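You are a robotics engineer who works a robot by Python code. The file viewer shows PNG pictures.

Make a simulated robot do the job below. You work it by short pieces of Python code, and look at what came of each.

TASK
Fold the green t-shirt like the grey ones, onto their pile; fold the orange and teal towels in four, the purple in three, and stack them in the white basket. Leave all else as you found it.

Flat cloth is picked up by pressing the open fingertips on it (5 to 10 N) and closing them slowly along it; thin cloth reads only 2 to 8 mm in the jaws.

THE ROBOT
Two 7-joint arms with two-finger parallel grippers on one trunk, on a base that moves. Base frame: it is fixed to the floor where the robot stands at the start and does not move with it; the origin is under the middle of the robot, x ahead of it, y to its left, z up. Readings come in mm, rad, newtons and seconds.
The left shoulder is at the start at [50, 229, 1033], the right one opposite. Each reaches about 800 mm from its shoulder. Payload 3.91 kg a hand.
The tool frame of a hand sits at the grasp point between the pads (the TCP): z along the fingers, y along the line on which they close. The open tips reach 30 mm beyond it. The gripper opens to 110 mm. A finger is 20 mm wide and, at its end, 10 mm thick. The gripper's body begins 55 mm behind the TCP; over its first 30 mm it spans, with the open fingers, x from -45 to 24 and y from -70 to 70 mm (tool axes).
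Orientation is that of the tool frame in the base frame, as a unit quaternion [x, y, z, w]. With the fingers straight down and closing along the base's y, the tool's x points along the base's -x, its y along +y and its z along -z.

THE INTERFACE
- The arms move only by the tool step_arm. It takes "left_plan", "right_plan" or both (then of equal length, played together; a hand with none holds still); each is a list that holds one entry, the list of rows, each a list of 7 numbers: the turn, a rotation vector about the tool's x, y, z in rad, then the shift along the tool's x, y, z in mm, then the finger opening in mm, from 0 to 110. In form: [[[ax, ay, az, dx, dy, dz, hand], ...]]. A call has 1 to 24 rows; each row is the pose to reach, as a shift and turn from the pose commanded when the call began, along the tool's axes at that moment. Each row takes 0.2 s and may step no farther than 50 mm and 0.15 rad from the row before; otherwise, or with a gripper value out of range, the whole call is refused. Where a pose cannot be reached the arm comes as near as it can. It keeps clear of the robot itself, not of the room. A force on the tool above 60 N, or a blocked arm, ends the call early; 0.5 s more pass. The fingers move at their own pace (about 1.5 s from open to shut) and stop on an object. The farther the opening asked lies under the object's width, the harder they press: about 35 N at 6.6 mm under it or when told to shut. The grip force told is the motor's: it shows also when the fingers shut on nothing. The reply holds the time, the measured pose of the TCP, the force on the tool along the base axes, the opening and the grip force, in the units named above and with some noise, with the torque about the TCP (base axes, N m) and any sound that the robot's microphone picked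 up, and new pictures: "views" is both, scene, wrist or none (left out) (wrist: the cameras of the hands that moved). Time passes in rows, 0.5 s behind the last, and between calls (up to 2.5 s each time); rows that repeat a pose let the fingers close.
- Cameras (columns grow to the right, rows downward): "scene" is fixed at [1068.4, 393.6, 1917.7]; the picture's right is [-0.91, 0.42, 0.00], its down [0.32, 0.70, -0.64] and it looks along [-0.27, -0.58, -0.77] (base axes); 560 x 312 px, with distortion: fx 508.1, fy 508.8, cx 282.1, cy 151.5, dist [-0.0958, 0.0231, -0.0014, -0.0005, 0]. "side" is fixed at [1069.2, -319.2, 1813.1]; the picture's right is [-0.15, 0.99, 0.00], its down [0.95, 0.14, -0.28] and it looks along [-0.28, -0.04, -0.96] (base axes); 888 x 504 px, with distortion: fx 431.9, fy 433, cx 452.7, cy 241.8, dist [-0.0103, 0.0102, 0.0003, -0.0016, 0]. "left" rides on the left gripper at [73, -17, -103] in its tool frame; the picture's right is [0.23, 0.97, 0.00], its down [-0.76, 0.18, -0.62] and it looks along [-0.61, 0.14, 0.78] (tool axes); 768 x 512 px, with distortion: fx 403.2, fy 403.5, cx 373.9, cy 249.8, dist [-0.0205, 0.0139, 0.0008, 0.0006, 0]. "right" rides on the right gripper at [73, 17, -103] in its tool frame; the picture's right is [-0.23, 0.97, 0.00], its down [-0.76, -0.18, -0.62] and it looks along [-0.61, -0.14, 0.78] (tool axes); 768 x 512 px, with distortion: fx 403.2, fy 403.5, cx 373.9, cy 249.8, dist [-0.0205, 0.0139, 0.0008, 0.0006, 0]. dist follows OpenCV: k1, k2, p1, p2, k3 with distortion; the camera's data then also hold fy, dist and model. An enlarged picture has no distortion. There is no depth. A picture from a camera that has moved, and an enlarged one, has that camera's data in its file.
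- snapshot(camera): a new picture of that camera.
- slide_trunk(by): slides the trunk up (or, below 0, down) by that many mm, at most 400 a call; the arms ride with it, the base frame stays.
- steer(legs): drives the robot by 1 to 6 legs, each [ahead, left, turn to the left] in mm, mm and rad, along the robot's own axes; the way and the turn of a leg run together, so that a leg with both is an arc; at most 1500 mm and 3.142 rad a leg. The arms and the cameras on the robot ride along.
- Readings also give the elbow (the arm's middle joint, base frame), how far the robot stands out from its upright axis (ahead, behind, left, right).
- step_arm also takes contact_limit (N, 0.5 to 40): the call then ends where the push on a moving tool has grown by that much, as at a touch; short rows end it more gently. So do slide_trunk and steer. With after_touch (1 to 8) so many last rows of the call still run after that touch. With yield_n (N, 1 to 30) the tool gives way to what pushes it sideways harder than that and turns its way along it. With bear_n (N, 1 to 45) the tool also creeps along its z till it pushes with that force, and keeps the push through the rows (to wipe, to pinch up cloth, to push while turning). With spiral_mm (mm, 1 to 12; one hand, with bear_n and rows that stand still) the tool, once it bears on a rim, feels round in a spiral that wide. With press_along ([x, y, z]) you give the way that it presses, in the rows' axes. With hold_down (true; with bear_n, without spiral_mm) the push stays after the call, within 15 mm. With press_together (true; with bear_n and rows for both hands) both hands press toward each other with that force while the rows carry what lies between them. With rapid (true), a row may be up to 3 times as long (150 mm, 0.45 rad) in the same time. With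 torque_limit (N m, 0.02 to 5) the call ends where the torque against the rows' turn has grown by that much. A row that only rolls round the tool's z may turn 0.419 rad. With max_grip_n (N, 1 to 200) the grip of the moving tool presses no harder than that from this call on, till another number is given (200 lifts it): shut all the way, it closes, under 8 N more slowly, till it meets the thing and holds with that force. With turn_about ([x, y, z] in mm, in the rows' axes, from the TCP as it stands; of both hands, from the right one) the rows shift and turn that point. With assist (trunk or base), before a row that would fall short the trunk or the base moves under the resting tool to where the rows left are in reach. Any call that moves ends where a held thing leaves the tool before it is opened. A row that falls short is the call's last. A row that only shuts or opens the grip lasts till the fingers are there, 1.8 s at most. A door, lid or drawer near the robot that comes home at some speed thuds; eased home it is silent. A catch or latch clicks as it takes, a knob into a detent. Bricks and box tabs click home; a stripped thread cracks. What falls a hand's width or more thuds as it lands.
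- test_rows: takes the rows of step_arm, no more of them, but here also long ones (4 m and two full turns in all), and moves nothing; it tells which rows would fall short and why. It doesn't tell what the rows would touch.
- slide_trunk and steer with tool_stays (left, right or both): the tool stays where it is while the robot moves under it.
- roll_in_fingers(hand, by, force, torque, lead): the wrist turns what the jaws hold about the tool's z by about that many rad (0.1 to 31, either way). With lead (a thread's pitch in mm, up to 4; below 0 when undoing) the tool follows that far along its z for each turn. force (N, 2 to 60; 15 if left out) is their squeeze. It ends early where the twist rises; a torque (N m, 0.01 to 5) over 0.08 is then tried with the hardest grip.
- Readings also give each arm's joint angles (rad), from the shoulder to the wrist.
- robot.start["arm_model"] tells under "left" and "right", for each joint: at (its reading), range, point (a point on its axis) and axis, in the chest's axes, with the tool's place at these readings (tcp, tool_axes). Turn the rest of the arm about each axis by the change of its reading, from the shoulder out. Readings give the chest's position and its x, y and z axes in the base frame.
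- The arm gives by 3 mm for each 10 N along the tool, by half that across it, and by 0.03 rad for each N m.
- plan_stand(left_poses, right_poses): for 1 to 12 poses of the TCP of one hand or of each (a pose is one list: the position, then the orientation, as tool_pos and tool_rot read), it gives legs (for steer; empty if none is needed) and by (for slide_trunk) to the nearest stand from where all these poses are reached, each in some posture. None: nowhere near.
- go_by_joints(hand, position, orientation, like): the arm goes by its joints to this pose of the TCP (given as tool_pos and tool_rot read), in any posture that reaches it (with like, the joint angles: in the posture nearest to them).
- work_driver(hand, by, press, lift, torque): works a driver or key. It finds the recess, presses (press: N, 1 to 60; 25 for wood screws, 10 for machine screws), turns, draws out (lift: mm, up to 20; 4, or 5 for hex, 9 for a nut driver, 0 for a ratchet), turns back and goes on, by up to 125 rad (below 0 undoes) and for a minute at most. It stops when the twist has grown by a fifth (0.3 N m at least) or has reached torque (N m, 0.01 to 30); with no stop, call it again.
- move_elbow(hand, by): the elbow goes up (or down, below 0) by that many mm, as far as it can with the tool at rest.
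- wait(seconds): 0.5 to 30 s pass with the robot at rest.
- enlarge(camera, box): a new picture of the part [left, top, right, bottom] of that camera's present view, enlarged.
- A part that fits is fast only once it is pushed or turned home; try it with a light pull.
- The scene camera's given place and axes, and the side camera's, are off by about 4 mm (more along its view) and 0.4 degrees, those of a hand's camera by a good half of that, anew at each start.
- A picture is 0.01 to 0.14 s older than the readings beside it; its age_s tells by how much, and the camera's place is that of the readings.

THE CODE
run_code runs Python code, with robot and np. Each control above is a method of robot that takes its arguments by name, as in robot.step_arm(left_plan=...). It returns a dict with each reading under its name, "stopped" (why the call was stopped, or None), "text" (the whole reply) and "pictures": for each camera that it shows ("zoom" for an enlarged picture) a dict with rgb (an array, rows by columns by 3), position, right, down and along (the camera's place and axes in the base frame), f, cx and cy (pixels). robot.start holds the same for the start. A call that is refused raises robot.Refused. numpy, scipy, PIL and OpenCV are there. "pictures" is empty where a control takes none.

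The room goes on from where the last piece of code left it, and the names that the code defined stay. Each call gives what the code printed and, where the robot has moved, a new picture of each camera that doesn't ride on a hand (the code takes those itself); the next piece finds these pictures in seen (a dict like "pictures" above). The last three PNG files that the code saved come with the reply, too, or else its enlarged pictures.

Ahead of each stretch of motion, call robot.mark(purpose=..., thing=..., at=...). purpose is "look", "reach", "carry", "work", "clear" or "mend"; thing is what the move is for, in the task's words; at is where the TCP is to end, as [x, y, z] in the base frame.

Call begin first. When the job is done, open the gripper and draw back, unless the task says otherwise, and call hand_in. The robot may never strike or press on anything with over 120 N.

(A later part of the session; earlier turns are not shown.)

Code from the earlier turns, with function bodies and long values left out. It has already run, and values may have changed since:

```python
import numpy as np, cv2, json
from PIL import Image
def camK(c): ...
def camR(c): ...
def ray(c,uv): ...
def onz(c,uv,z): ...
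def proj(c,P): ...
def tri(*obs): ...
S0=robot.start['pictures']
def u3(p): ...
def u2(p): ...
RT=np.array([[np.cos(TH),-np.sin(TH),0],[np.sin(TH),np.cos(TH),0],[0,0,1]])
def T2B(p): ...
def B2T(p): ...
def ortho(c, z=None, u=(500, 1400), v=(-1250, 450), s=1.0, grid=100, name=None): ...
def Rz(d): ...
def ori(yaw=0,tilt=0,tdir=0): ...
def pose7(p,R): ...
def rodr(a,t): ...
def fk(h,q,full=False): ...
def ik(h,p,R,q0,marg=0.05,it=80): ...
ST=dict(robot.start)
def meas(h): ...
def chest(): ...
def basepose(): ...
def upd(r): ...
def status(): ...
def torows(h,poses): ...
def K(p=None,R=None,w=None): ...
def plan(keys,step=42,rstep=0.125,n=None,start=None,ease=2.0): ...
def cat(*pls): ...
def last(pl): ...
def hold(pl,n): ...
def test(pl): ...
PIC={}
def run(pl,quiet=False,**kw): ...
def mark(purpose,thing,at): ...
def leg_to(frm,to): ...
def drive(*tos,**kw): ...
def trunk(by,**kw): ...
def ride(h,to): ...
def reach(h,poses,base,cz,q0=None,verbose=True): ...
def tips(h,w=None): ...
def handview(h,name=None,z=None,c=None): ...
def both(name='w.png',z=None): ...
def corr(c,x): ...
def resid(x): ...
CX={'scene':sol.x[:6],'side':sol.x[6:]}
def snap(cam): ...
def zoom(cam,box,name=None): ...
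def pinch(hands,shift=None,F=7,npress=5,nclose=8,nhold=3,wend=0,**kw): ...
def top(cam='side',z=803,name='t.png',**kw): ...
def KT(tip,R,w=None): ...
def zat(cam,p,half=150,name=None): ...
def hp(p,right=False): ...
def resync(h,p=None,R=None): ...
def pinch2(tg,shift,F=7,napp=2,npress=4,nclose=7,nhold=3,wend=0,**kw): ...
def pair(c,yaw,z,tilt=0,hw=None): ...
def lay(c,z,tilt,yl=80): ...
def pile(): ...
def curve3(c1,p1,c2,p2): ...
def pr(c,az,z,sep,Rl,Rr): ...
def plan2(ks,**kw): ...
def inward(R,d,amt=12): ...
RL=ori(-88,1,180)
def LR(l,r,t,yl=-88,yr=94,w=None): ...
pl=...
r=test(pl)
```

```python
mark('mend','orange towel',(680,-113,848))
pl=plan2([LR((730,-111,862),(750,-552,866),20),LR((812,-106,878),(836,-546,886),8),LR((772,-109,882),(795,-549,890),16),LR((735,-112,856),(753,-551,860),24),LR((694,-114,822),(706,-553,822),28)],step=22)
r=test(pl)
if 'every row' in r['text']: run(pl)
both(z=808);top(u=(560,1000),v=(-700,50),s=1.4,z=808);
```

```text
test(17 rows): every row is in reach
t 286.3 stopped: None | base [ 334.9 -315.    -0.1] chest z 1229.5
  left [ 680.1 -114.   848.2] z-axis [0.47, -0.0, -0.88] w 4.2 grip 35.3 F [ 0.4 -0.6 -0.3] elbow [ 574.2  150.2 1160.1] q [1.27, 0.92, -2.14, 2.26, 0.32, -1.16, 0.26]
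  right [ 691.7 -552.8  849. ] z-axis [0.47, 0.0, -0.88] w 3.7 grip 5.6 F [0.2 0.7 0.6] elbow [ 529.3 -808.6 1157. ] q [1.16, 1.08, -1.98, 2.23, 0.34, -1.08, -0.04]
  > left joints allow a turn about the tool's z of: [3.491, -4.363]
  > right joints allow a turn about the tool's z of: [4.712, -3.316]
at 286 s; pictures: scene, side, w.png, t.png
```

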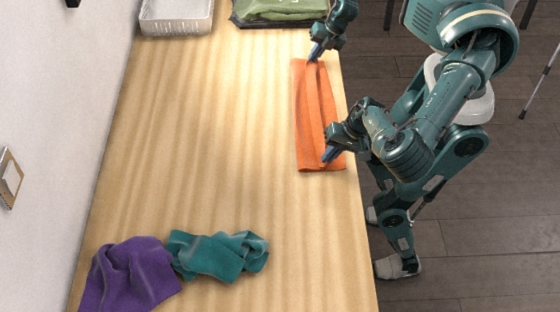

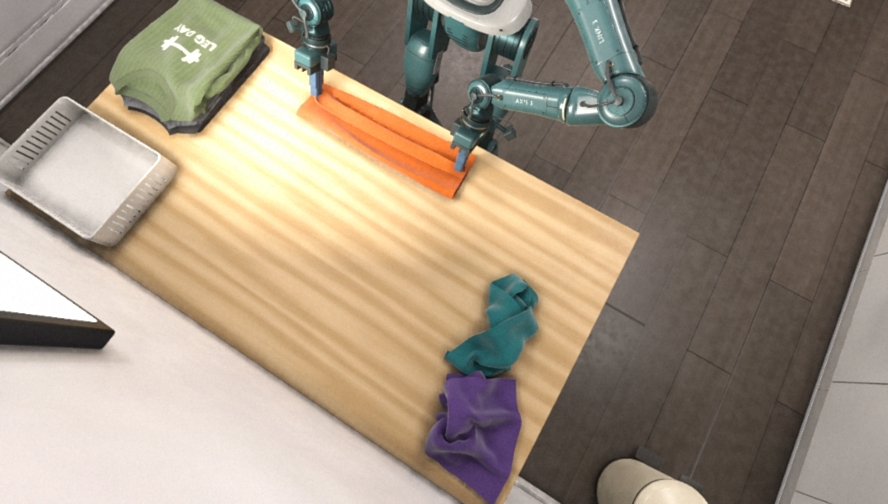

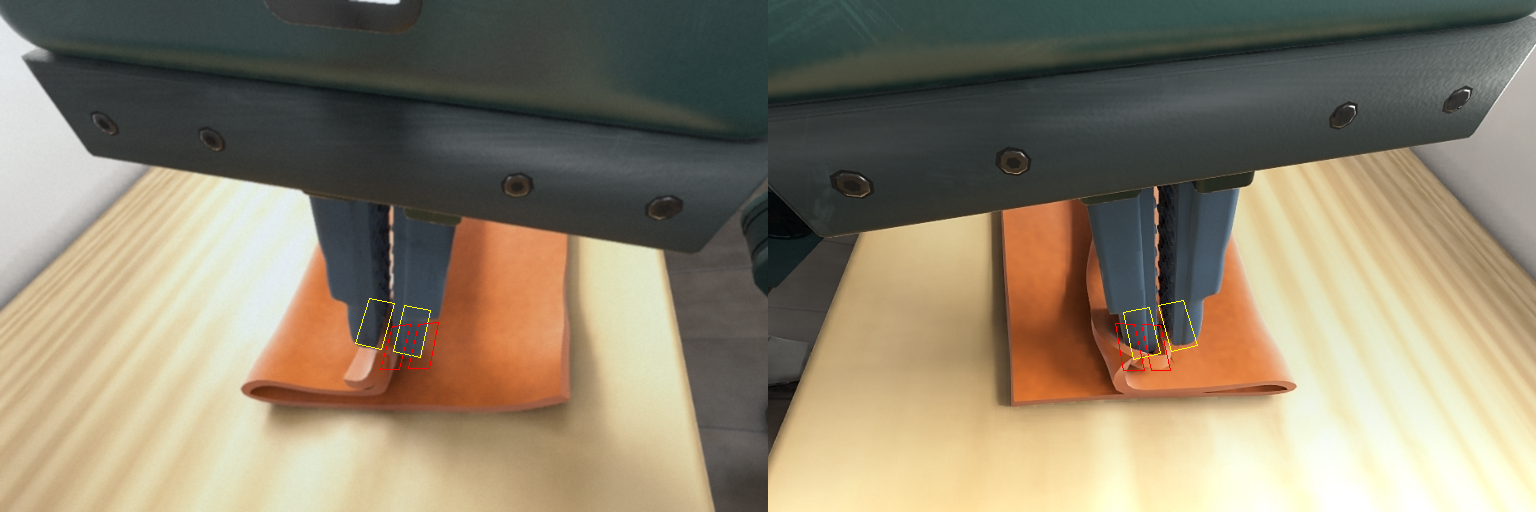

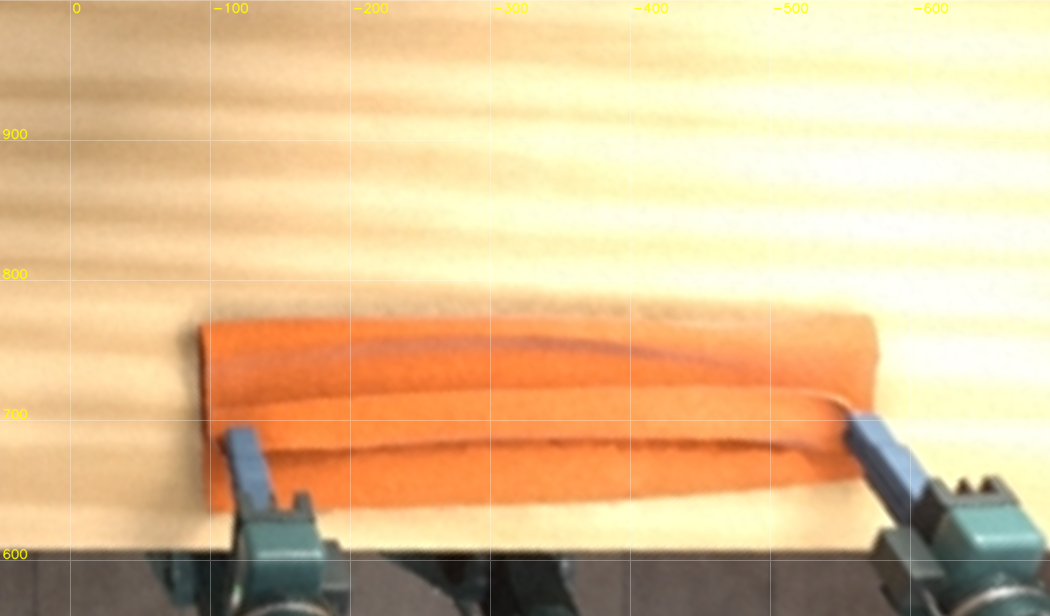

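```python
mark('work','orange towel',(610,-120,848))
pl=plan2([LR((698,-118,824),(712,-548,824),16,w=30),LR((698,-122,817),(712,-544,817),2,w=36),LR((650,-126,816),(664,-540,816),-4,w=36),LR((606,-130,818),(614,-536,818),-6,w=36),LR((625,-150,880),(640,-560,880),0,-70,70,w=40)],step=24)
r=test(pl)
if 'every row' in r['text']: run(pl)
both(z=808);top(u=(560,1000),v=(-700,50),s=1.4,z=808);
```

```text
test(14 rows): every row is in reach
t 289.5 stopped: None | base [ 334.9 -314.9   -0.1] chest z 1230.4
  left [ 624.7 -150.   909.9] z-axis [0.0, -0.0, -1.0] w 39.3 grip 0.1 F [-0.2  0.3 -0.1] elbow [ 604.6  132.4 1203.1] q [1.48, 0.84, -2.02, 2.32, 1.16, -1.25, 0.34]
  right [ 640.3 -560.5  910.3] z-axis [0.0, 0.0, -1.0] w 38.6 grip 0.0 F [-0.1 -0.   0.4] elbow [ 524.3 -819.5 1201. ] q [1.41, 1.15, -1.92, 2.3, 1.18, -1.25, -0.0]
  > left joints allow a turn about the tool's z of: [3.491, -2.793]
  > right joints allow a turn about the tool's z of: [2.967, -3.142]
at 289 s; pictures: scene, side, w.png, t.png
```

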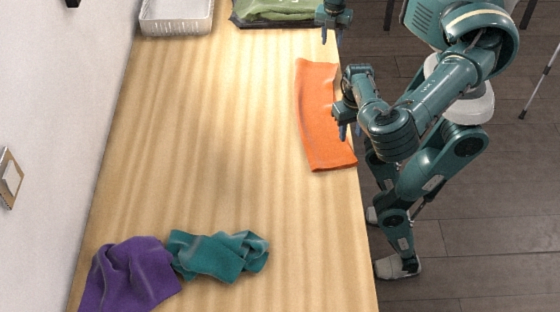

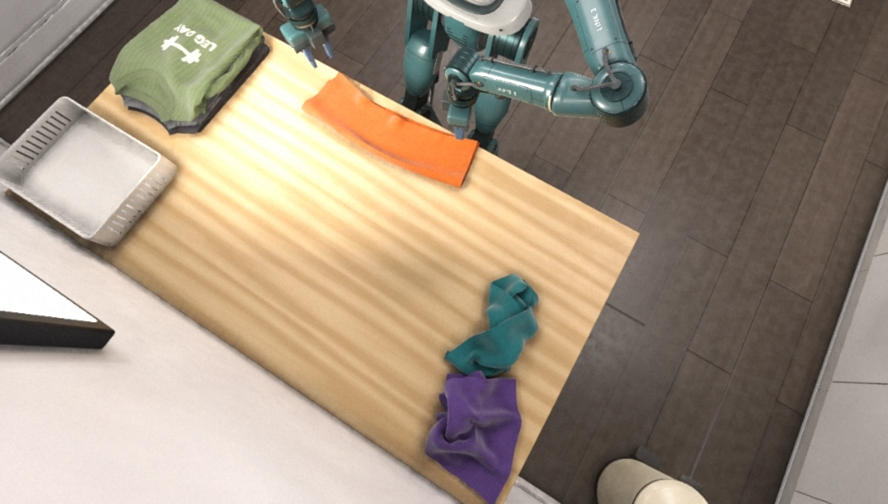

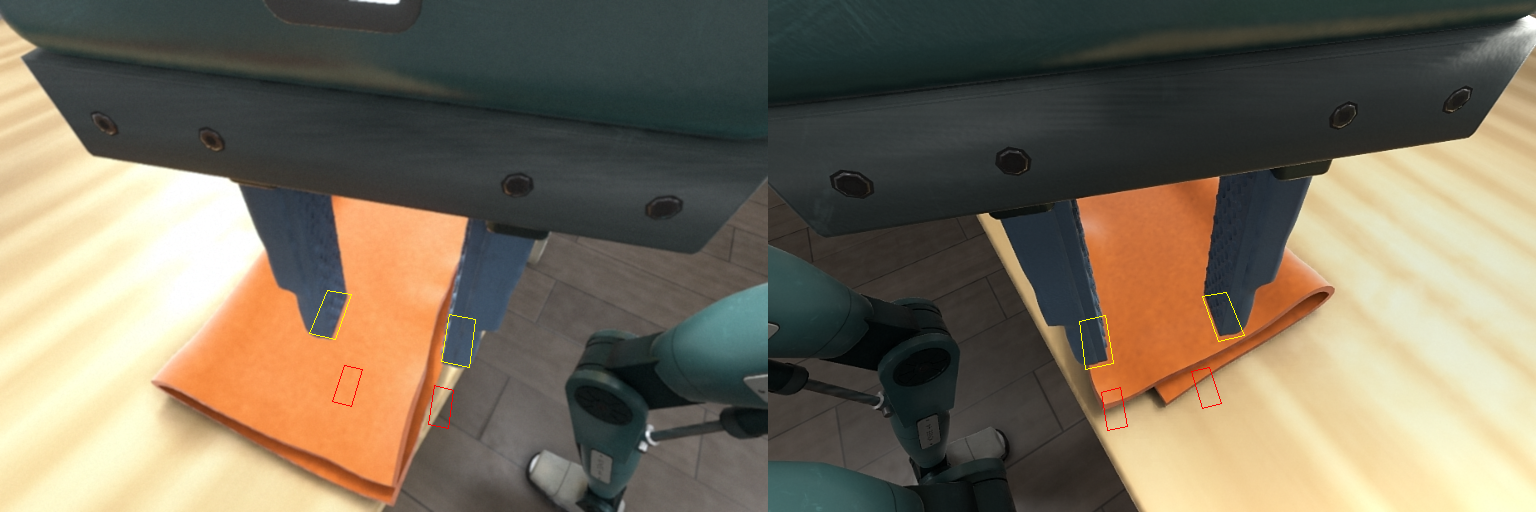

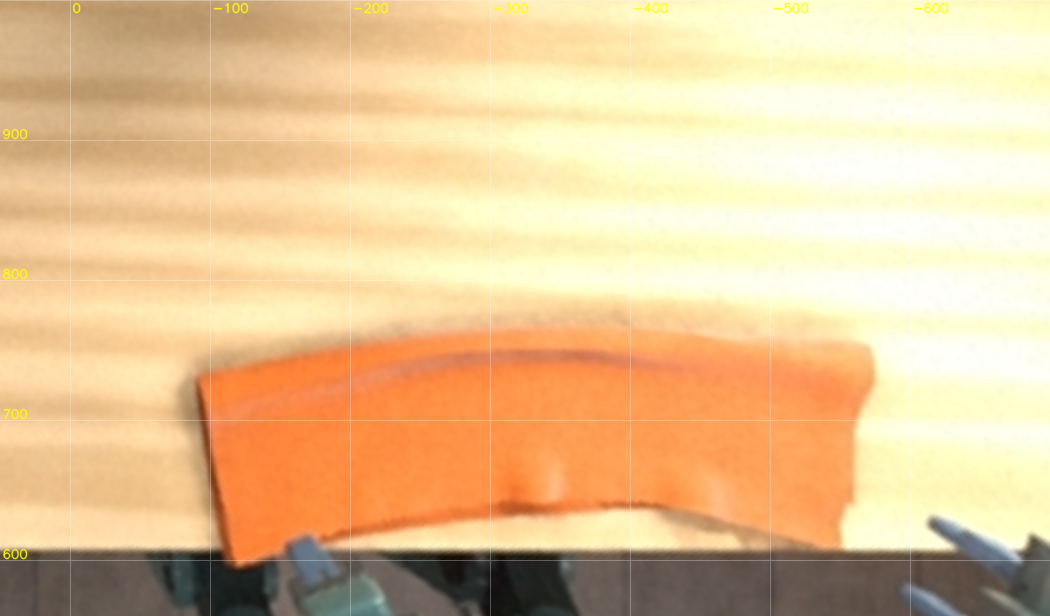

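```python
for u_ in (1335,1290): 
    c=corr(S0['side'],CX['side']); 
    for px in [(114,333),(102,348),(0,345),(0,252)]:
        v=RT.T@ray(c,px)[0]; o=B2T(c['position']); print(u_,px,o+v*(u_-o[0])/v[0])
mark('reach','orange towel',(666,-123,838))
RL=ori(8.4,8,-81.6)
pl=plan2([(KT((660,-20,900),ori(-20,4,-80),46),KT((620,-590,980),ori(30),40))],rstep=0.135)
r=test(pl)
```

```text
1335 (114, 333) [1335.  -349.3 1144. ]
1335 (102, 348) [1335.  -300.7 1213. ]
1335 (0, 345) [1335.  -296.3 1350.9]
1335 (0, 252) [1335.  -600.3 1138. ]
1290 (114, 333) [1290.  -254.9 1278.5]
1290 (102, 348) [1290.  -216.  1333.7]
1290 (0, 345) [1290.  -212.5 1443.9]
1290 (0, 252) [1290.  -455.5 1273.8]
test(9 rows): every row is in reach
at 289 s; pictures: scene, side
```

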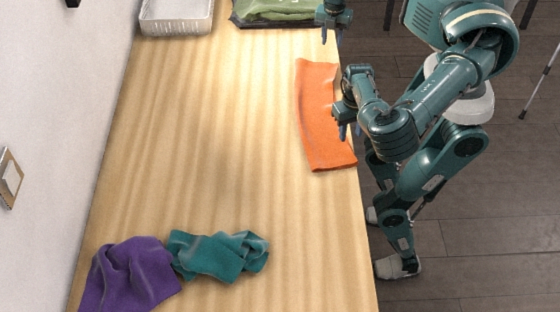

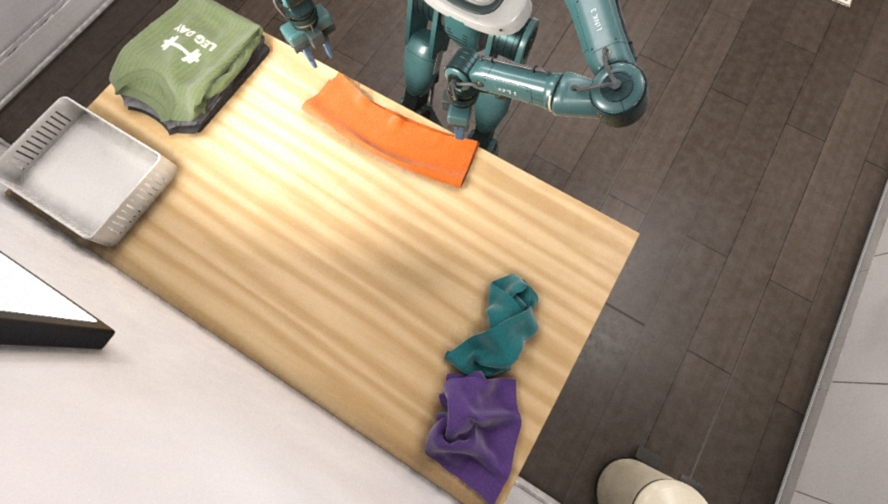

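```python
pl=plan2([(KT((668,25,890),RL,46),KT((620,-590,985),ori(20),40))],rstep=0.135)
run(pl,quiet=True)
drive((333,-465,0))
pl=plan({'left':[KT((666,-123,832),RL,46)]},step=24); run(pl)
handview('left','w.png',z=808);
```

```text
t 294.5 stopped: None | base [ 332.9 -463.9   -0.1] chest z 1230.7
  left [ 665.2 -119.9  918.4] z-axis [0.02, -0.14, -0.99] w 45.2 grip 0.0 F [ 0.1  0.1 -0.2] elbow [ 436.7   70.1 1219. ] q [1.48, 1.46, -1.92, 2.11, 1.44, -1.1, 0.8]
  right [ 617.5 -739.9 1015. ] z-axis [0.01, 0.0, -1.0] w 38.6 grip 0.1 F [-0.1  0.1  0.7] elbow [ 457.3 -994.7 1228.1] q [1.57, 1.39, -1.69, 2.47, 1.48, -1.49, 0.73]
t 295.9 stopped: None | base [ 333.  -464.8   -0.1] chest z 1230.7
  left [ 665.6 -119.9  861.9] z-axis [0.02, -0.14, -0.99] w 45.2 grip 0.1 F [-0.1 -0.   0. ] elbow [ 459.5   64.4 1205.9] q [1.35, 1.37, -1.97, 2.0, 1.36, -0.94, 0.82]
  right [ 617.5 -740.9 1014.8] z-axis [0.01, 0.0, -1.0] w 38.6 grip 0.0 F [-0.1  0.1  0.6] elbow [ 457.8 -995.6 1228. ] q [1.57, 1.39, -1.69, 2.47, 1.48, -1.49, 0.73]
  > left joints allow a turn about the tool's z of: [3.84, -2.094]
at 296 s; pictures: scene, side, w.png
```

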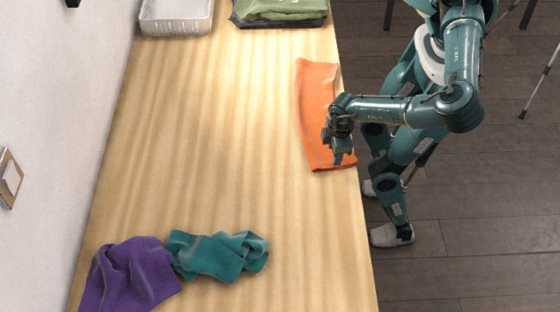

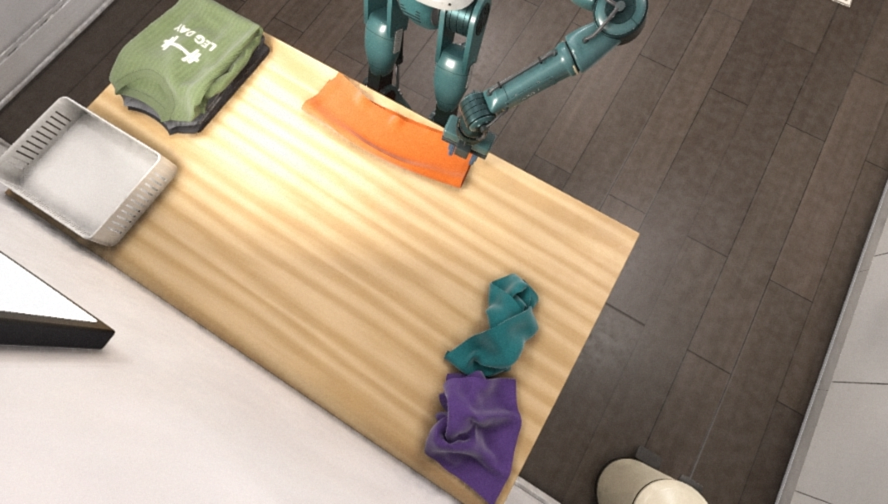

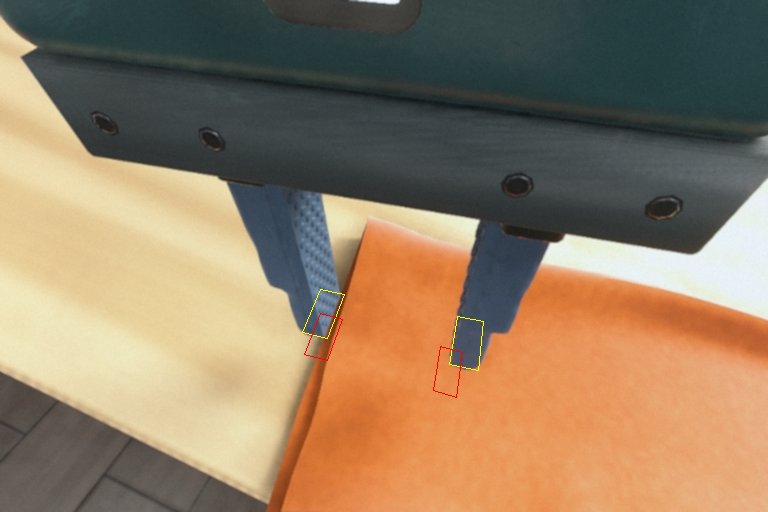

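```python
RL=ori(8.4,5,-81.6)
r=pinch2({'left':((666,-121,815),RL,46)},{'left':(2,-14,0)},F=8,napp=3,npress=5,nclose=8,nhold=4)
handview('left','w.png',z=803);
```

```text
t 300.1 stopped: None | base [ 332.5 -465.    -0.1] chest z 1230.7
  left [ 668.4 -134.1  836.4] z-axis [0.02, -0.08, -1.0] w 8.7 grip 31.8 F [0.1 2.4 7.8] elbow [ 485.4   54.6 1193. ] q [1.29, 1.27, -1.98, 1.98, 1.24, -0.93, 0.96]
  right [ 617.3 -741.  1014.8] z-axis [0.01, 0.0, -1.0] w 38.6 grip 0.0 F [-0.1 -0.2  0.5] elbow [ 457.8 -995.6 1228. ] q [1.57, 1.39, -1.69, 2.47, 1.48, -1.49, 0.73]
  > left joints allow a turn about the tool's z of: [4.014, -2.094]
at 300 s; pictures: scene, side, w.png
```

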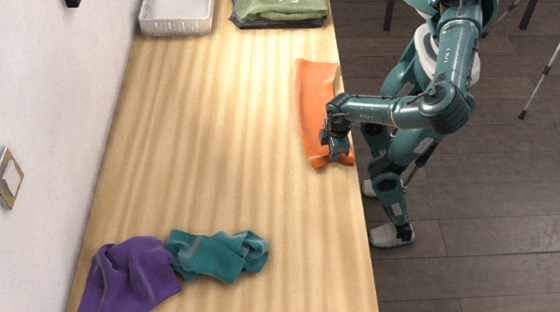

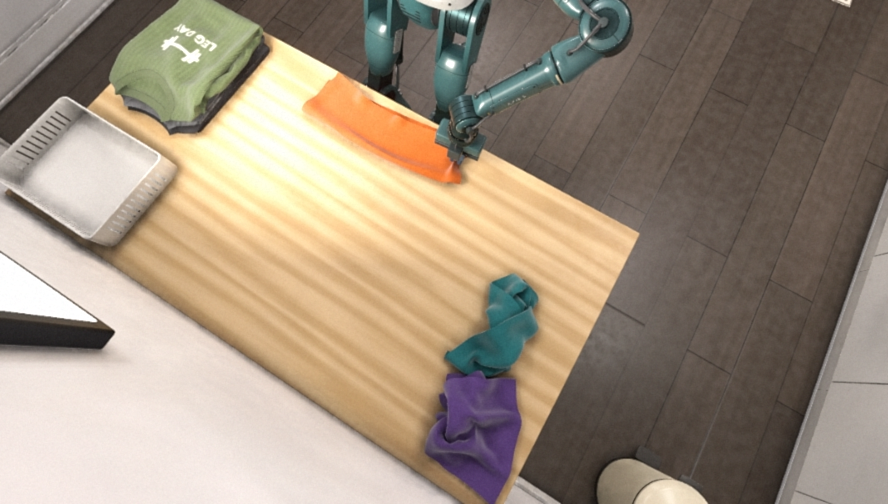

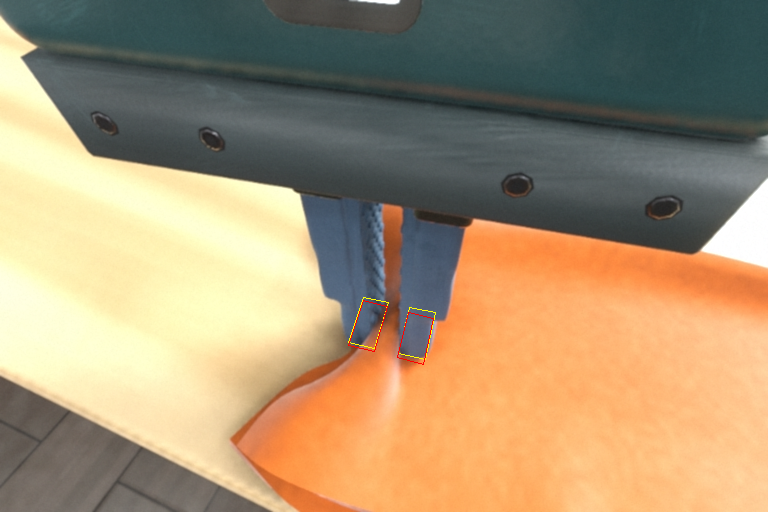

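```python
status()
top(z=806,u=(550,1350),v=(-750,400),s=0.9) if False else None
```

```text
t 300.1 stopped: None | base [ 332.5 -465.    -0.1] chest z 1230.7
  left [ 668.4 -134.1  836.4] z-axis [0.02, -0.08, -1.0] w 8.7 grip 31.8 F [0.1 2.4 7.8] elbow [ 485.4   54.6 1193. ] q [1.29, 1.27, -1.98, 1.98, 1.24, -0.93, 0.96]
  right [ 617.3 -741.  1014.8] z-axis [0.01, 0.0, -1.0] w 38.6 grip 0.0 F [-0.1 -0.2  0.5] elbow [ 457.8 -995.6 1228. ] q [1.57, 1.39, -1.69, 2.47, 1.48, -1.49, 0.73]
  > left joints allow a turn about the tool's z of: [4.014, -2.094]
at 300 s; pictures: none, as the robot has not moved
```

```python
c=top(z=806,u=(560,1340),v=(-760,400),s=1.0)
Image.fromarray(snap('scene')['rgb']).resize((1120,624)).save('s.png')
handview('left','w.png',z=806);
```

```text
at 300 s; pictures: t.png, s.png, w.png
```

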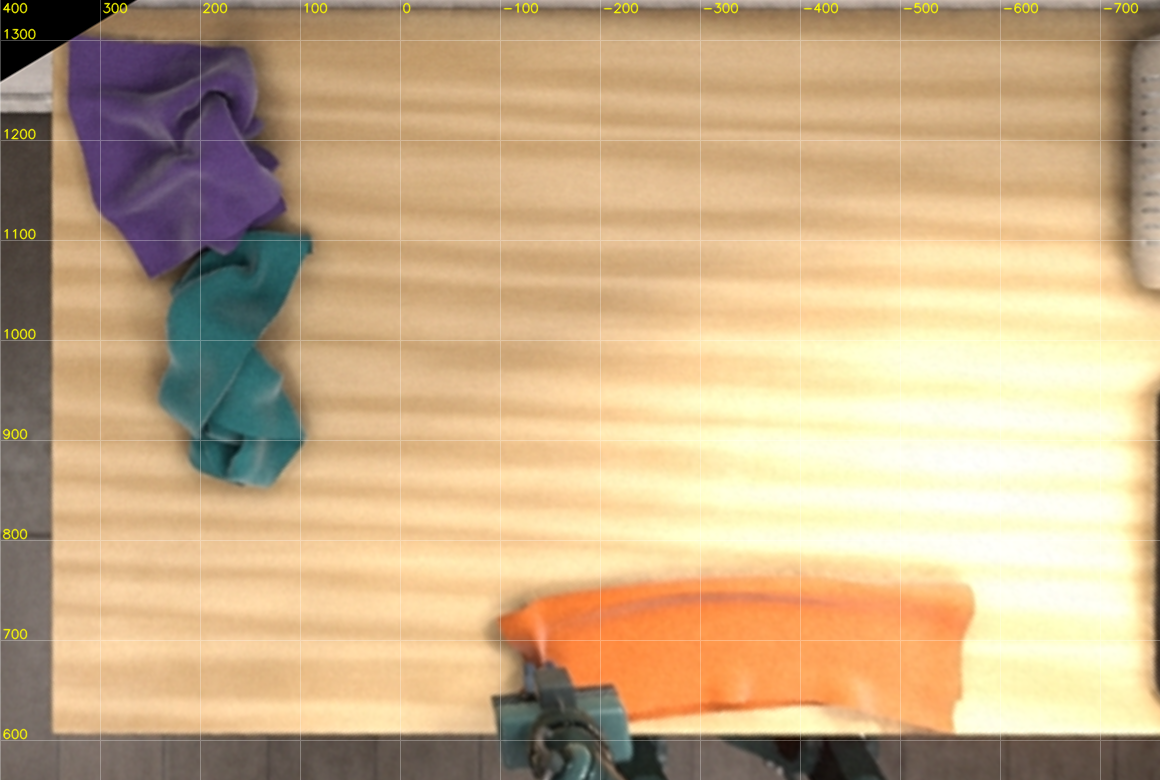

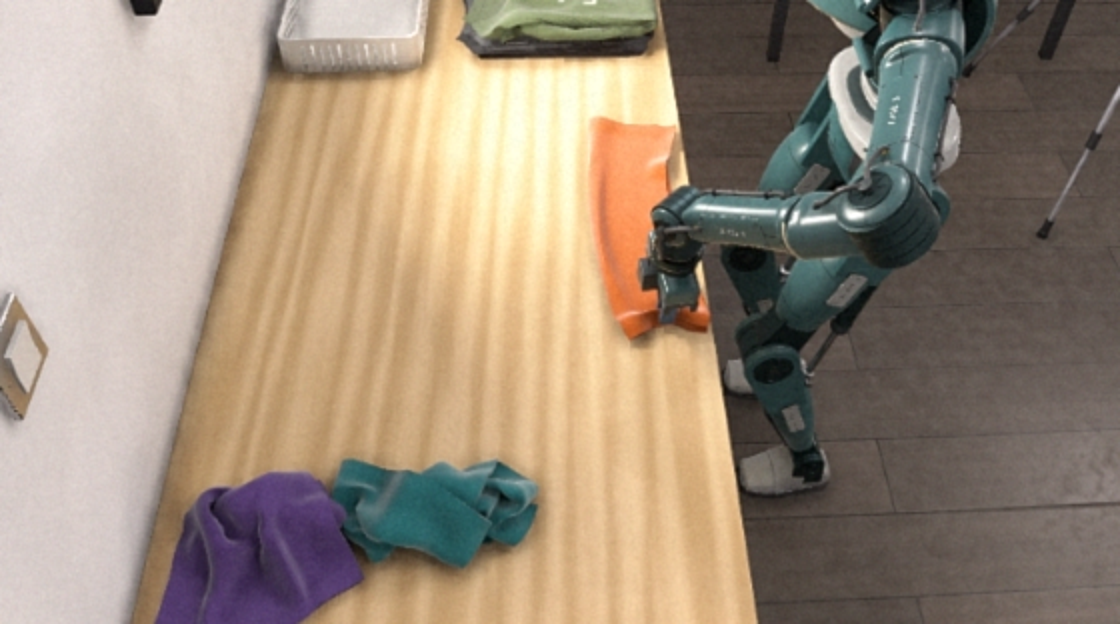

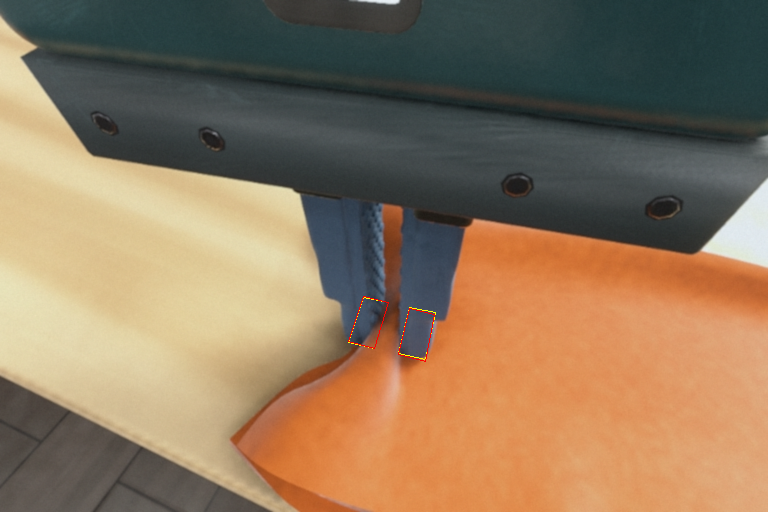

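```python
Ra=ori(2,0,0)
pl=plan({'left':[KT((674,-160,835),ori(8,4,-82)),KT((686,-250,915),ori(5,0,0)),KT((697,-345,965),ori(0,8,90))]},step=36)
r=test(pl)
if 'every row' in r['text']:
    mark('work','orange towel',(687,-508,860))
    run(pl)
    c=top(z=806,u=(560,1000),v=(-760,0),s=1.4)
    zat('scene',(690,-380,860),250,'s.png')
    handview('left','w.png',z=806);
```

```text
test(10 rows): every row is in reach
t 302.7 stopped: None | base [ 333.1 -464.9   -0.1] chest z 1232.0
  left [ 696.6 -349.7  992.7] z-axis [-0.0, 0.13, -0.99] w 8.2 grip 30.1 F [ 0.1  0.2 -0.3] elbow [ 652.3  -81.7 1228.9] q [1.57, 0.59, -1.75, 2.06, 1.48, -1.55, 1.48]
  right [ 617.6 -740.7 1014.8] z-axis [0.01, 0.0, -1.0] w 38.6 grip 0.0 F [-0.2 -0.1  0.5] elbow [ 457.8 -995.3 1228.9] q [1.57, 1.39, -1.69, 2.47, 1.47, -1.49, 0.73]
  > left joints allow a turn about the tool's z of: [4.363, -1.571]
at 303 s; pictures: scene, side, t.png, s.png, w.png
```

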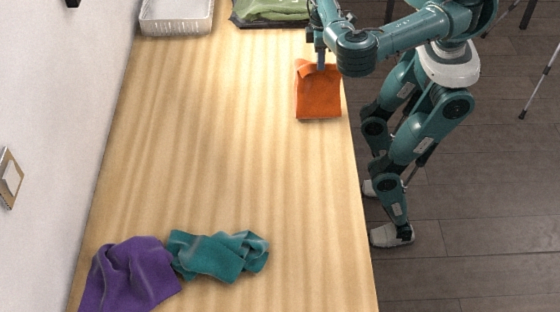

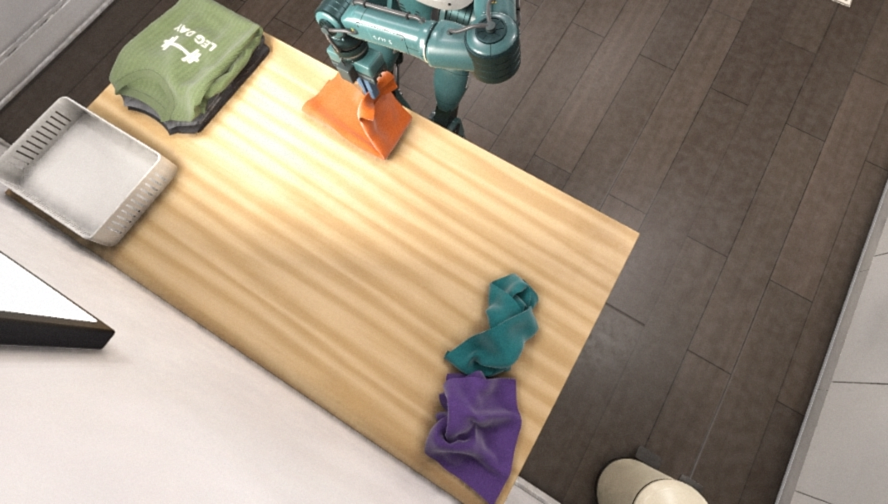

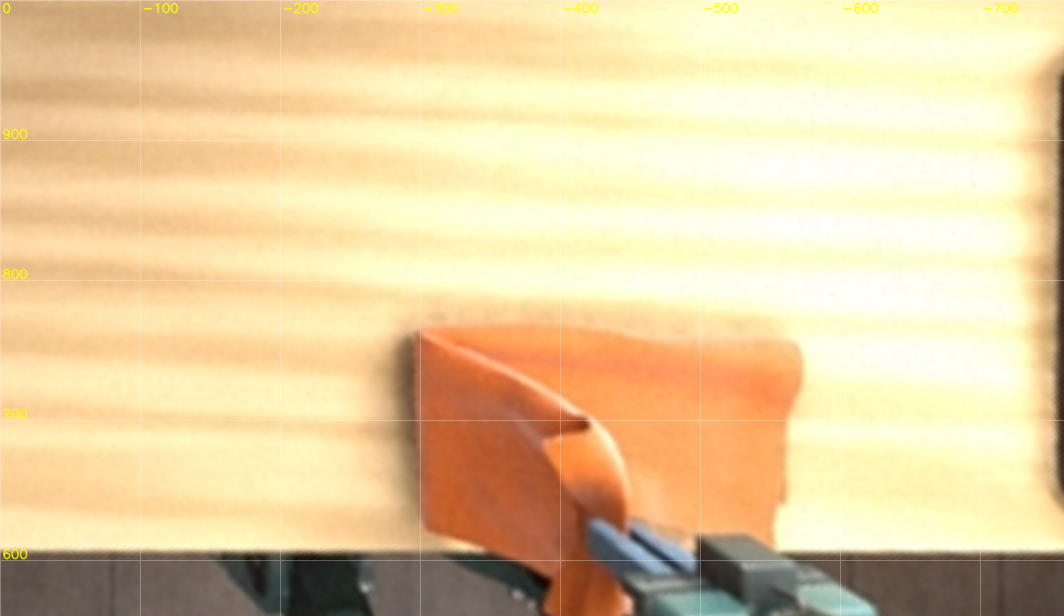

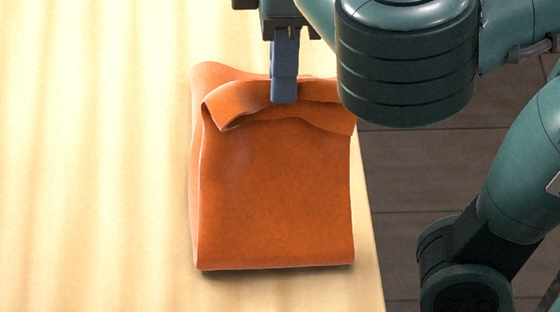

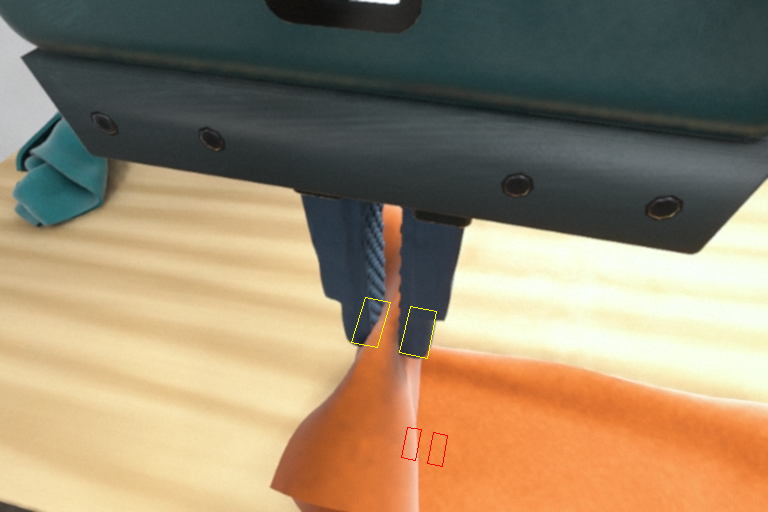

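```python
pl=plan({'left':[KT((694,-430,905),ori(-4,18,90)),KT((688,-512,836),ori(-7,28,84))]},step=32)
r=test(pl)
if 'every row' in r['text']:
    run(pl)
    c=top(z=812,u=(560,900),v=(-700,-200),s=2)
    zat('scene',(690,-450,830),200,'s.png')
    handview('left','w.png',z=812);
```

```text
test(9 rows): every row is in reach
t 305.3 stopped: None | base [ 332.9 -464.9   -0.1] chest z 1229.6
  left [ 685.8 -525.6  863.8] z-axis [0.05, 0.46, -0.88] w 8.0 grip 29.6 F [-0.3  0.1  0. ] elbow [ 666. -338. 1150.] q [1.32, -0.27, -1.98, 1.25, 1.4, -1.66, 1.48]
  right [ 617.5 -740.8 1014.8] z-axis [0.01, 0.0, -1.0] w 38.6 grip 0.0 F [-0.2 -0.1  0.4] elbow [ 457.8 -995.5 1227.9] q [1.57, 1.39, -1.68, 2.47, 1.48, -1.5, 0.73]
  > left joints allow a turn about the tool's z of: [4.363, -1.571]
at 305 s; pictures: scene, side, t.png, s.png, w.png
```

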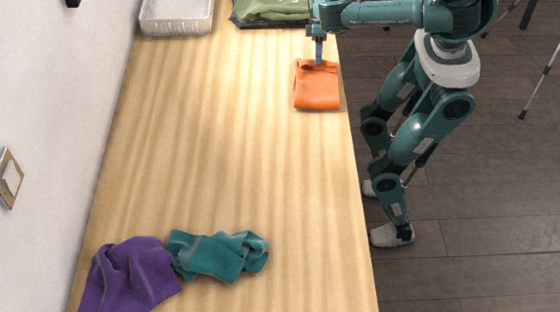

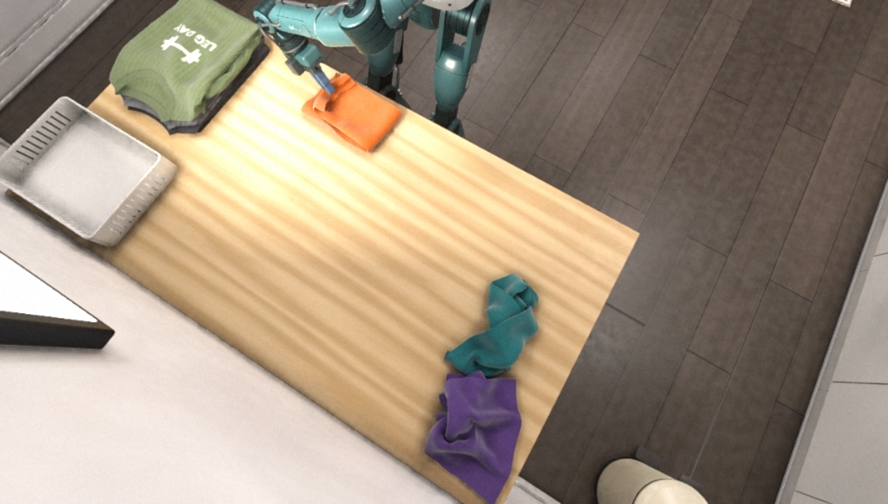

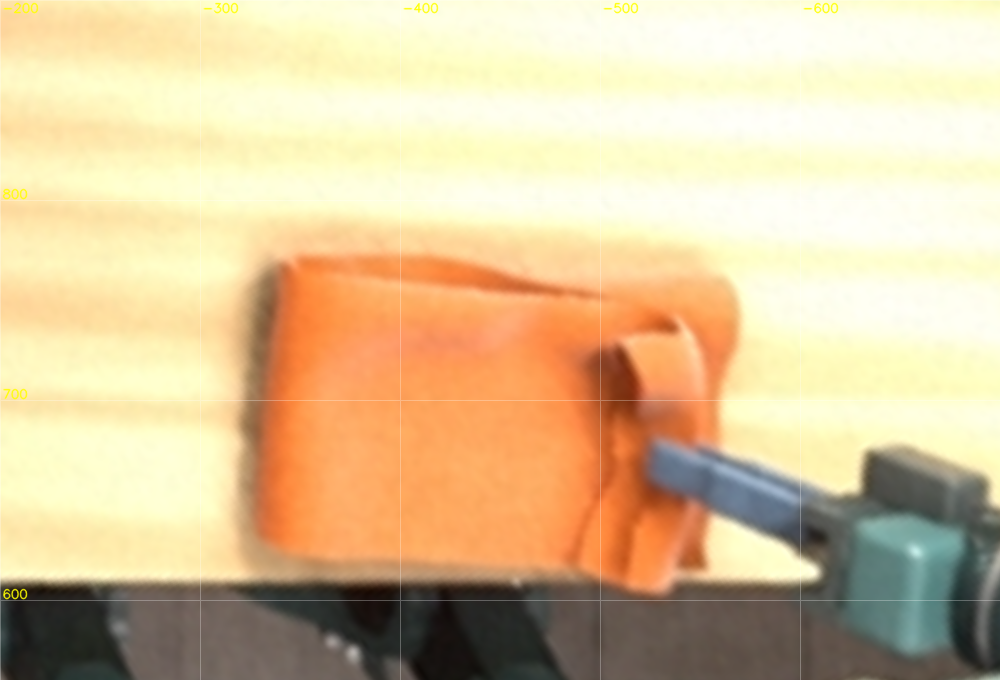

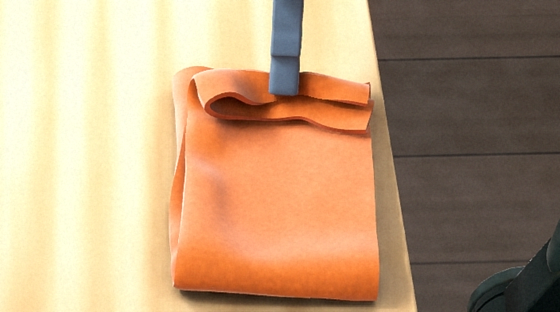

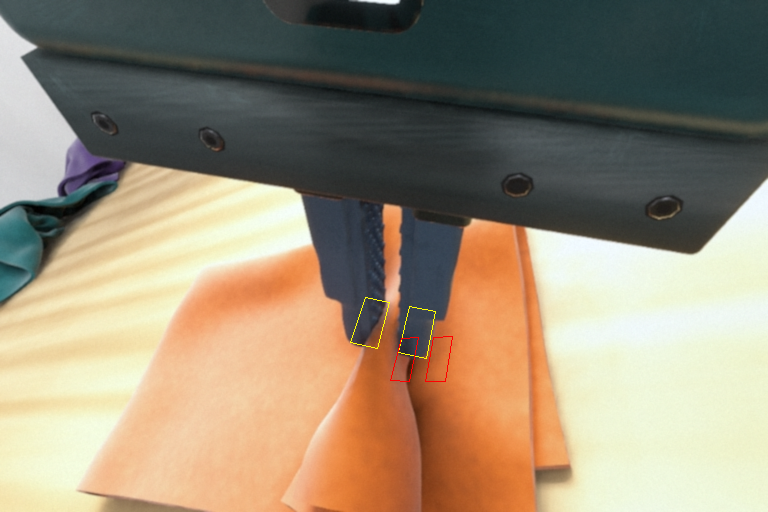

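```python
pl=plan({'left':[KT((688,-514,836),ori(-7,20,84),30),KT((688,-510,836),ori(-7,0,84),66),KT((688,-508,833),ori(-7,6,-97),84)]},step=30,ease=1.5)
pl=hold(pl,1)
r=test(pl)
if 'every row' in r['text']:
    run(pl)
    c=top(z=815,u=(560,900),v=(-700,-200),s=2)
    zat('scene',(690,-450,830),200,'s.png')
    handview('left','w.png',z=818);
```

```text
test(9 rows): every row is in reach
t 307.5 stopped: None | base [ 333.  -464.7   -0.1] chest z 1231.4
  left [ 688.  -504.5  864.2] z-axis [-0.01, -0.11, -0.99] w 84.5 grip 0.0 F [ 0.1 -0.1  0.2] elbow [ 677.5 -196.7 1140.8] q [1.29, 0.19, -1.84, 1.7, 1.26, -1.18, 1.46]
  right [ 617.5 -740.8 1014.8] z-axis [0.01, 0.0, -1.0] w 38.6 grip 0.1 F [-0.1 -0.   0.6] elbow [ 457.6 -995.6 1228.9] q [1.57, 1.39, -1.69, 2.47, 1.47, -1.49, 0.73]
  > left joints allow a turn about the tool's z of: [4.538, -2.094]
at 308 s; pictures: scene, side, t.png, s.png, w.png
```

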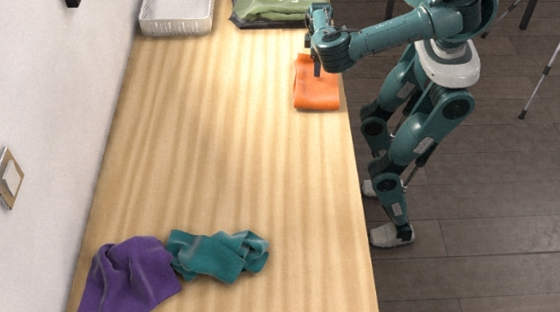

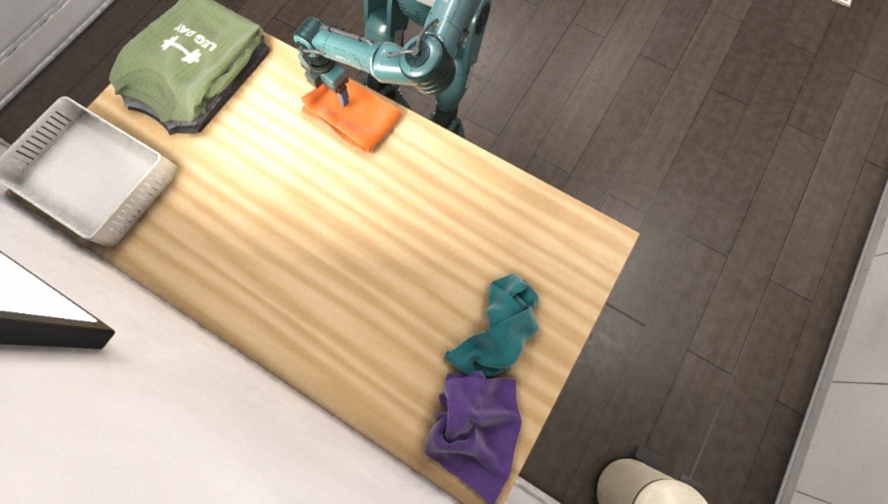

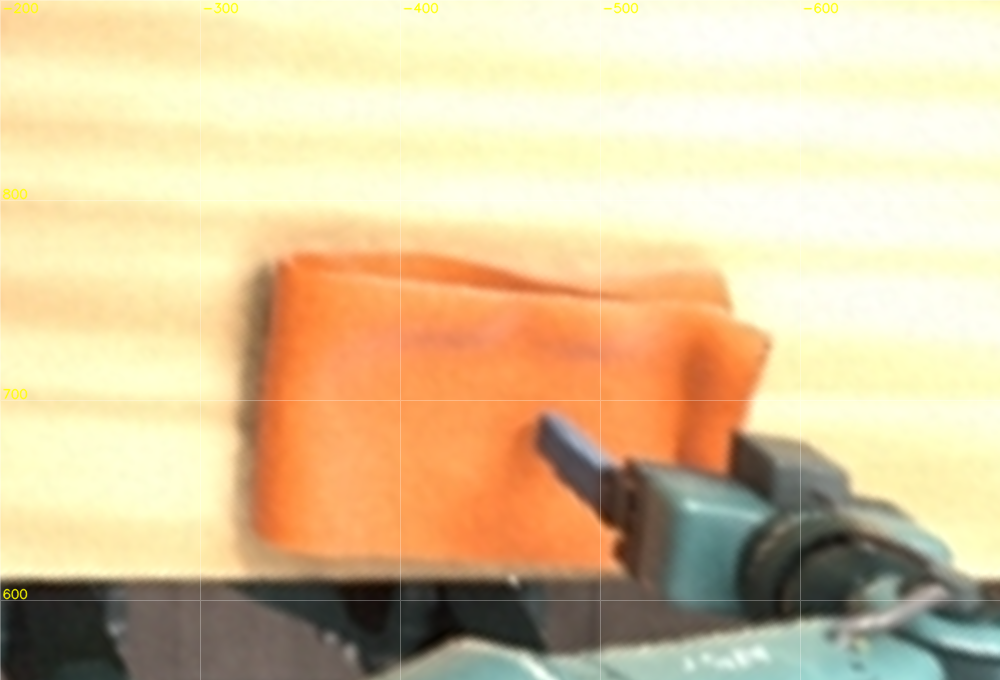

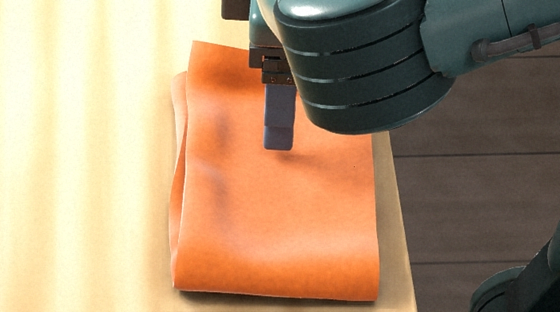

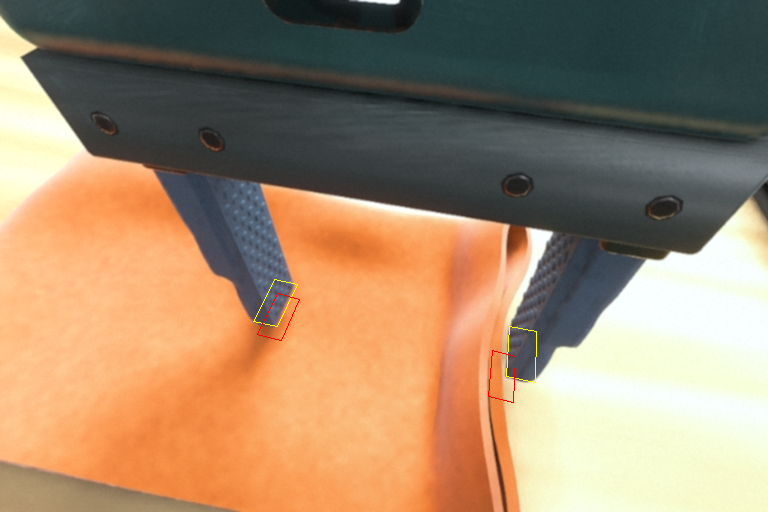

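```python
sc=snap('scene'); sd=snap('side')
for p in [(388,30),(524,27),(522,124)]: print('scene floor',p,B2T(onz(sc,p,0)))
for p in [(0,125),(100,45),(150,0)]: print('side floor',p,B2T(onz(sd,p,0)))
print(ST['text'])
z1=zat('side',(690,-400,815),170,'a.png')
z2=zoom('scene',[330,0,560,128],'b.png')
z3=zat('side',(1178,-892,840),260,'c.png')
```

```text
scene floor (388, 30) [   98.8 -1818.8     0. ]
scene floor (524, 27) [ -795.3 -1838.8     0. ]
scene floor (522, 124) [-481.5 -993.2    0. ]
side floor (0, 125) [ 1272.5 -2287.7     0. ]
side floor (100, 45) [  693.7 -2211.4     0. ]
side floor (150, 0) [  350.7 -2188.8     0. ]
time_s: 307.5
left_tool_pos: [441.3, -730.2, 864.2]
left_tool_rot: [0.257, 0.965, -0.053, -0.014]
left_ft_force: [0.1, -0.1, 0.2]
left_ft_torque: [0.02, 0.01, -0.01]
left_width: 84.5
left_grip_force: 0.0
left_joint angles: [1.292, 0.19, -1.845, 1.696, 1.258, -1.183, 1.463]
left_elbow: [549.9, -442.0, 1140.8]
right_tool_pos: [285.4, -921.2, 1014.8]
right_tool_rot: [0.024, 1.0, 0.0, 0.003]
right_ft_force: [-0.1, 0.0, 0.6]
right_ft_torque: [0.01, 0.0, -0.01]
right_width: 38.6
right_grip_force: 0.1
right_joint angles: [1.569, 1.391, -1.688, 2.466, 1.473, -1.492, 0.731]
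right_elbow: [39.9, -1095.0, 1228.9]
left joints allow a turn about the tool's z of: [4.538, -2.094]
trunk travel left (down, up): [-451.0, 52.0]
robot x, y, heading: [128.7, -555.1, -0.4]
stands out: [410.0, 300.0, 320.0, 590.0]
chest position: [128.8, -557.0, 1231.4]
chest axes: [[0.9227, -0.3856, 0.0], [0.3856, 0.9227, -0.0001], [0.0, 0.0001, 1.0]]
at 308 s; pictures: a.png, b.png, c.png
```

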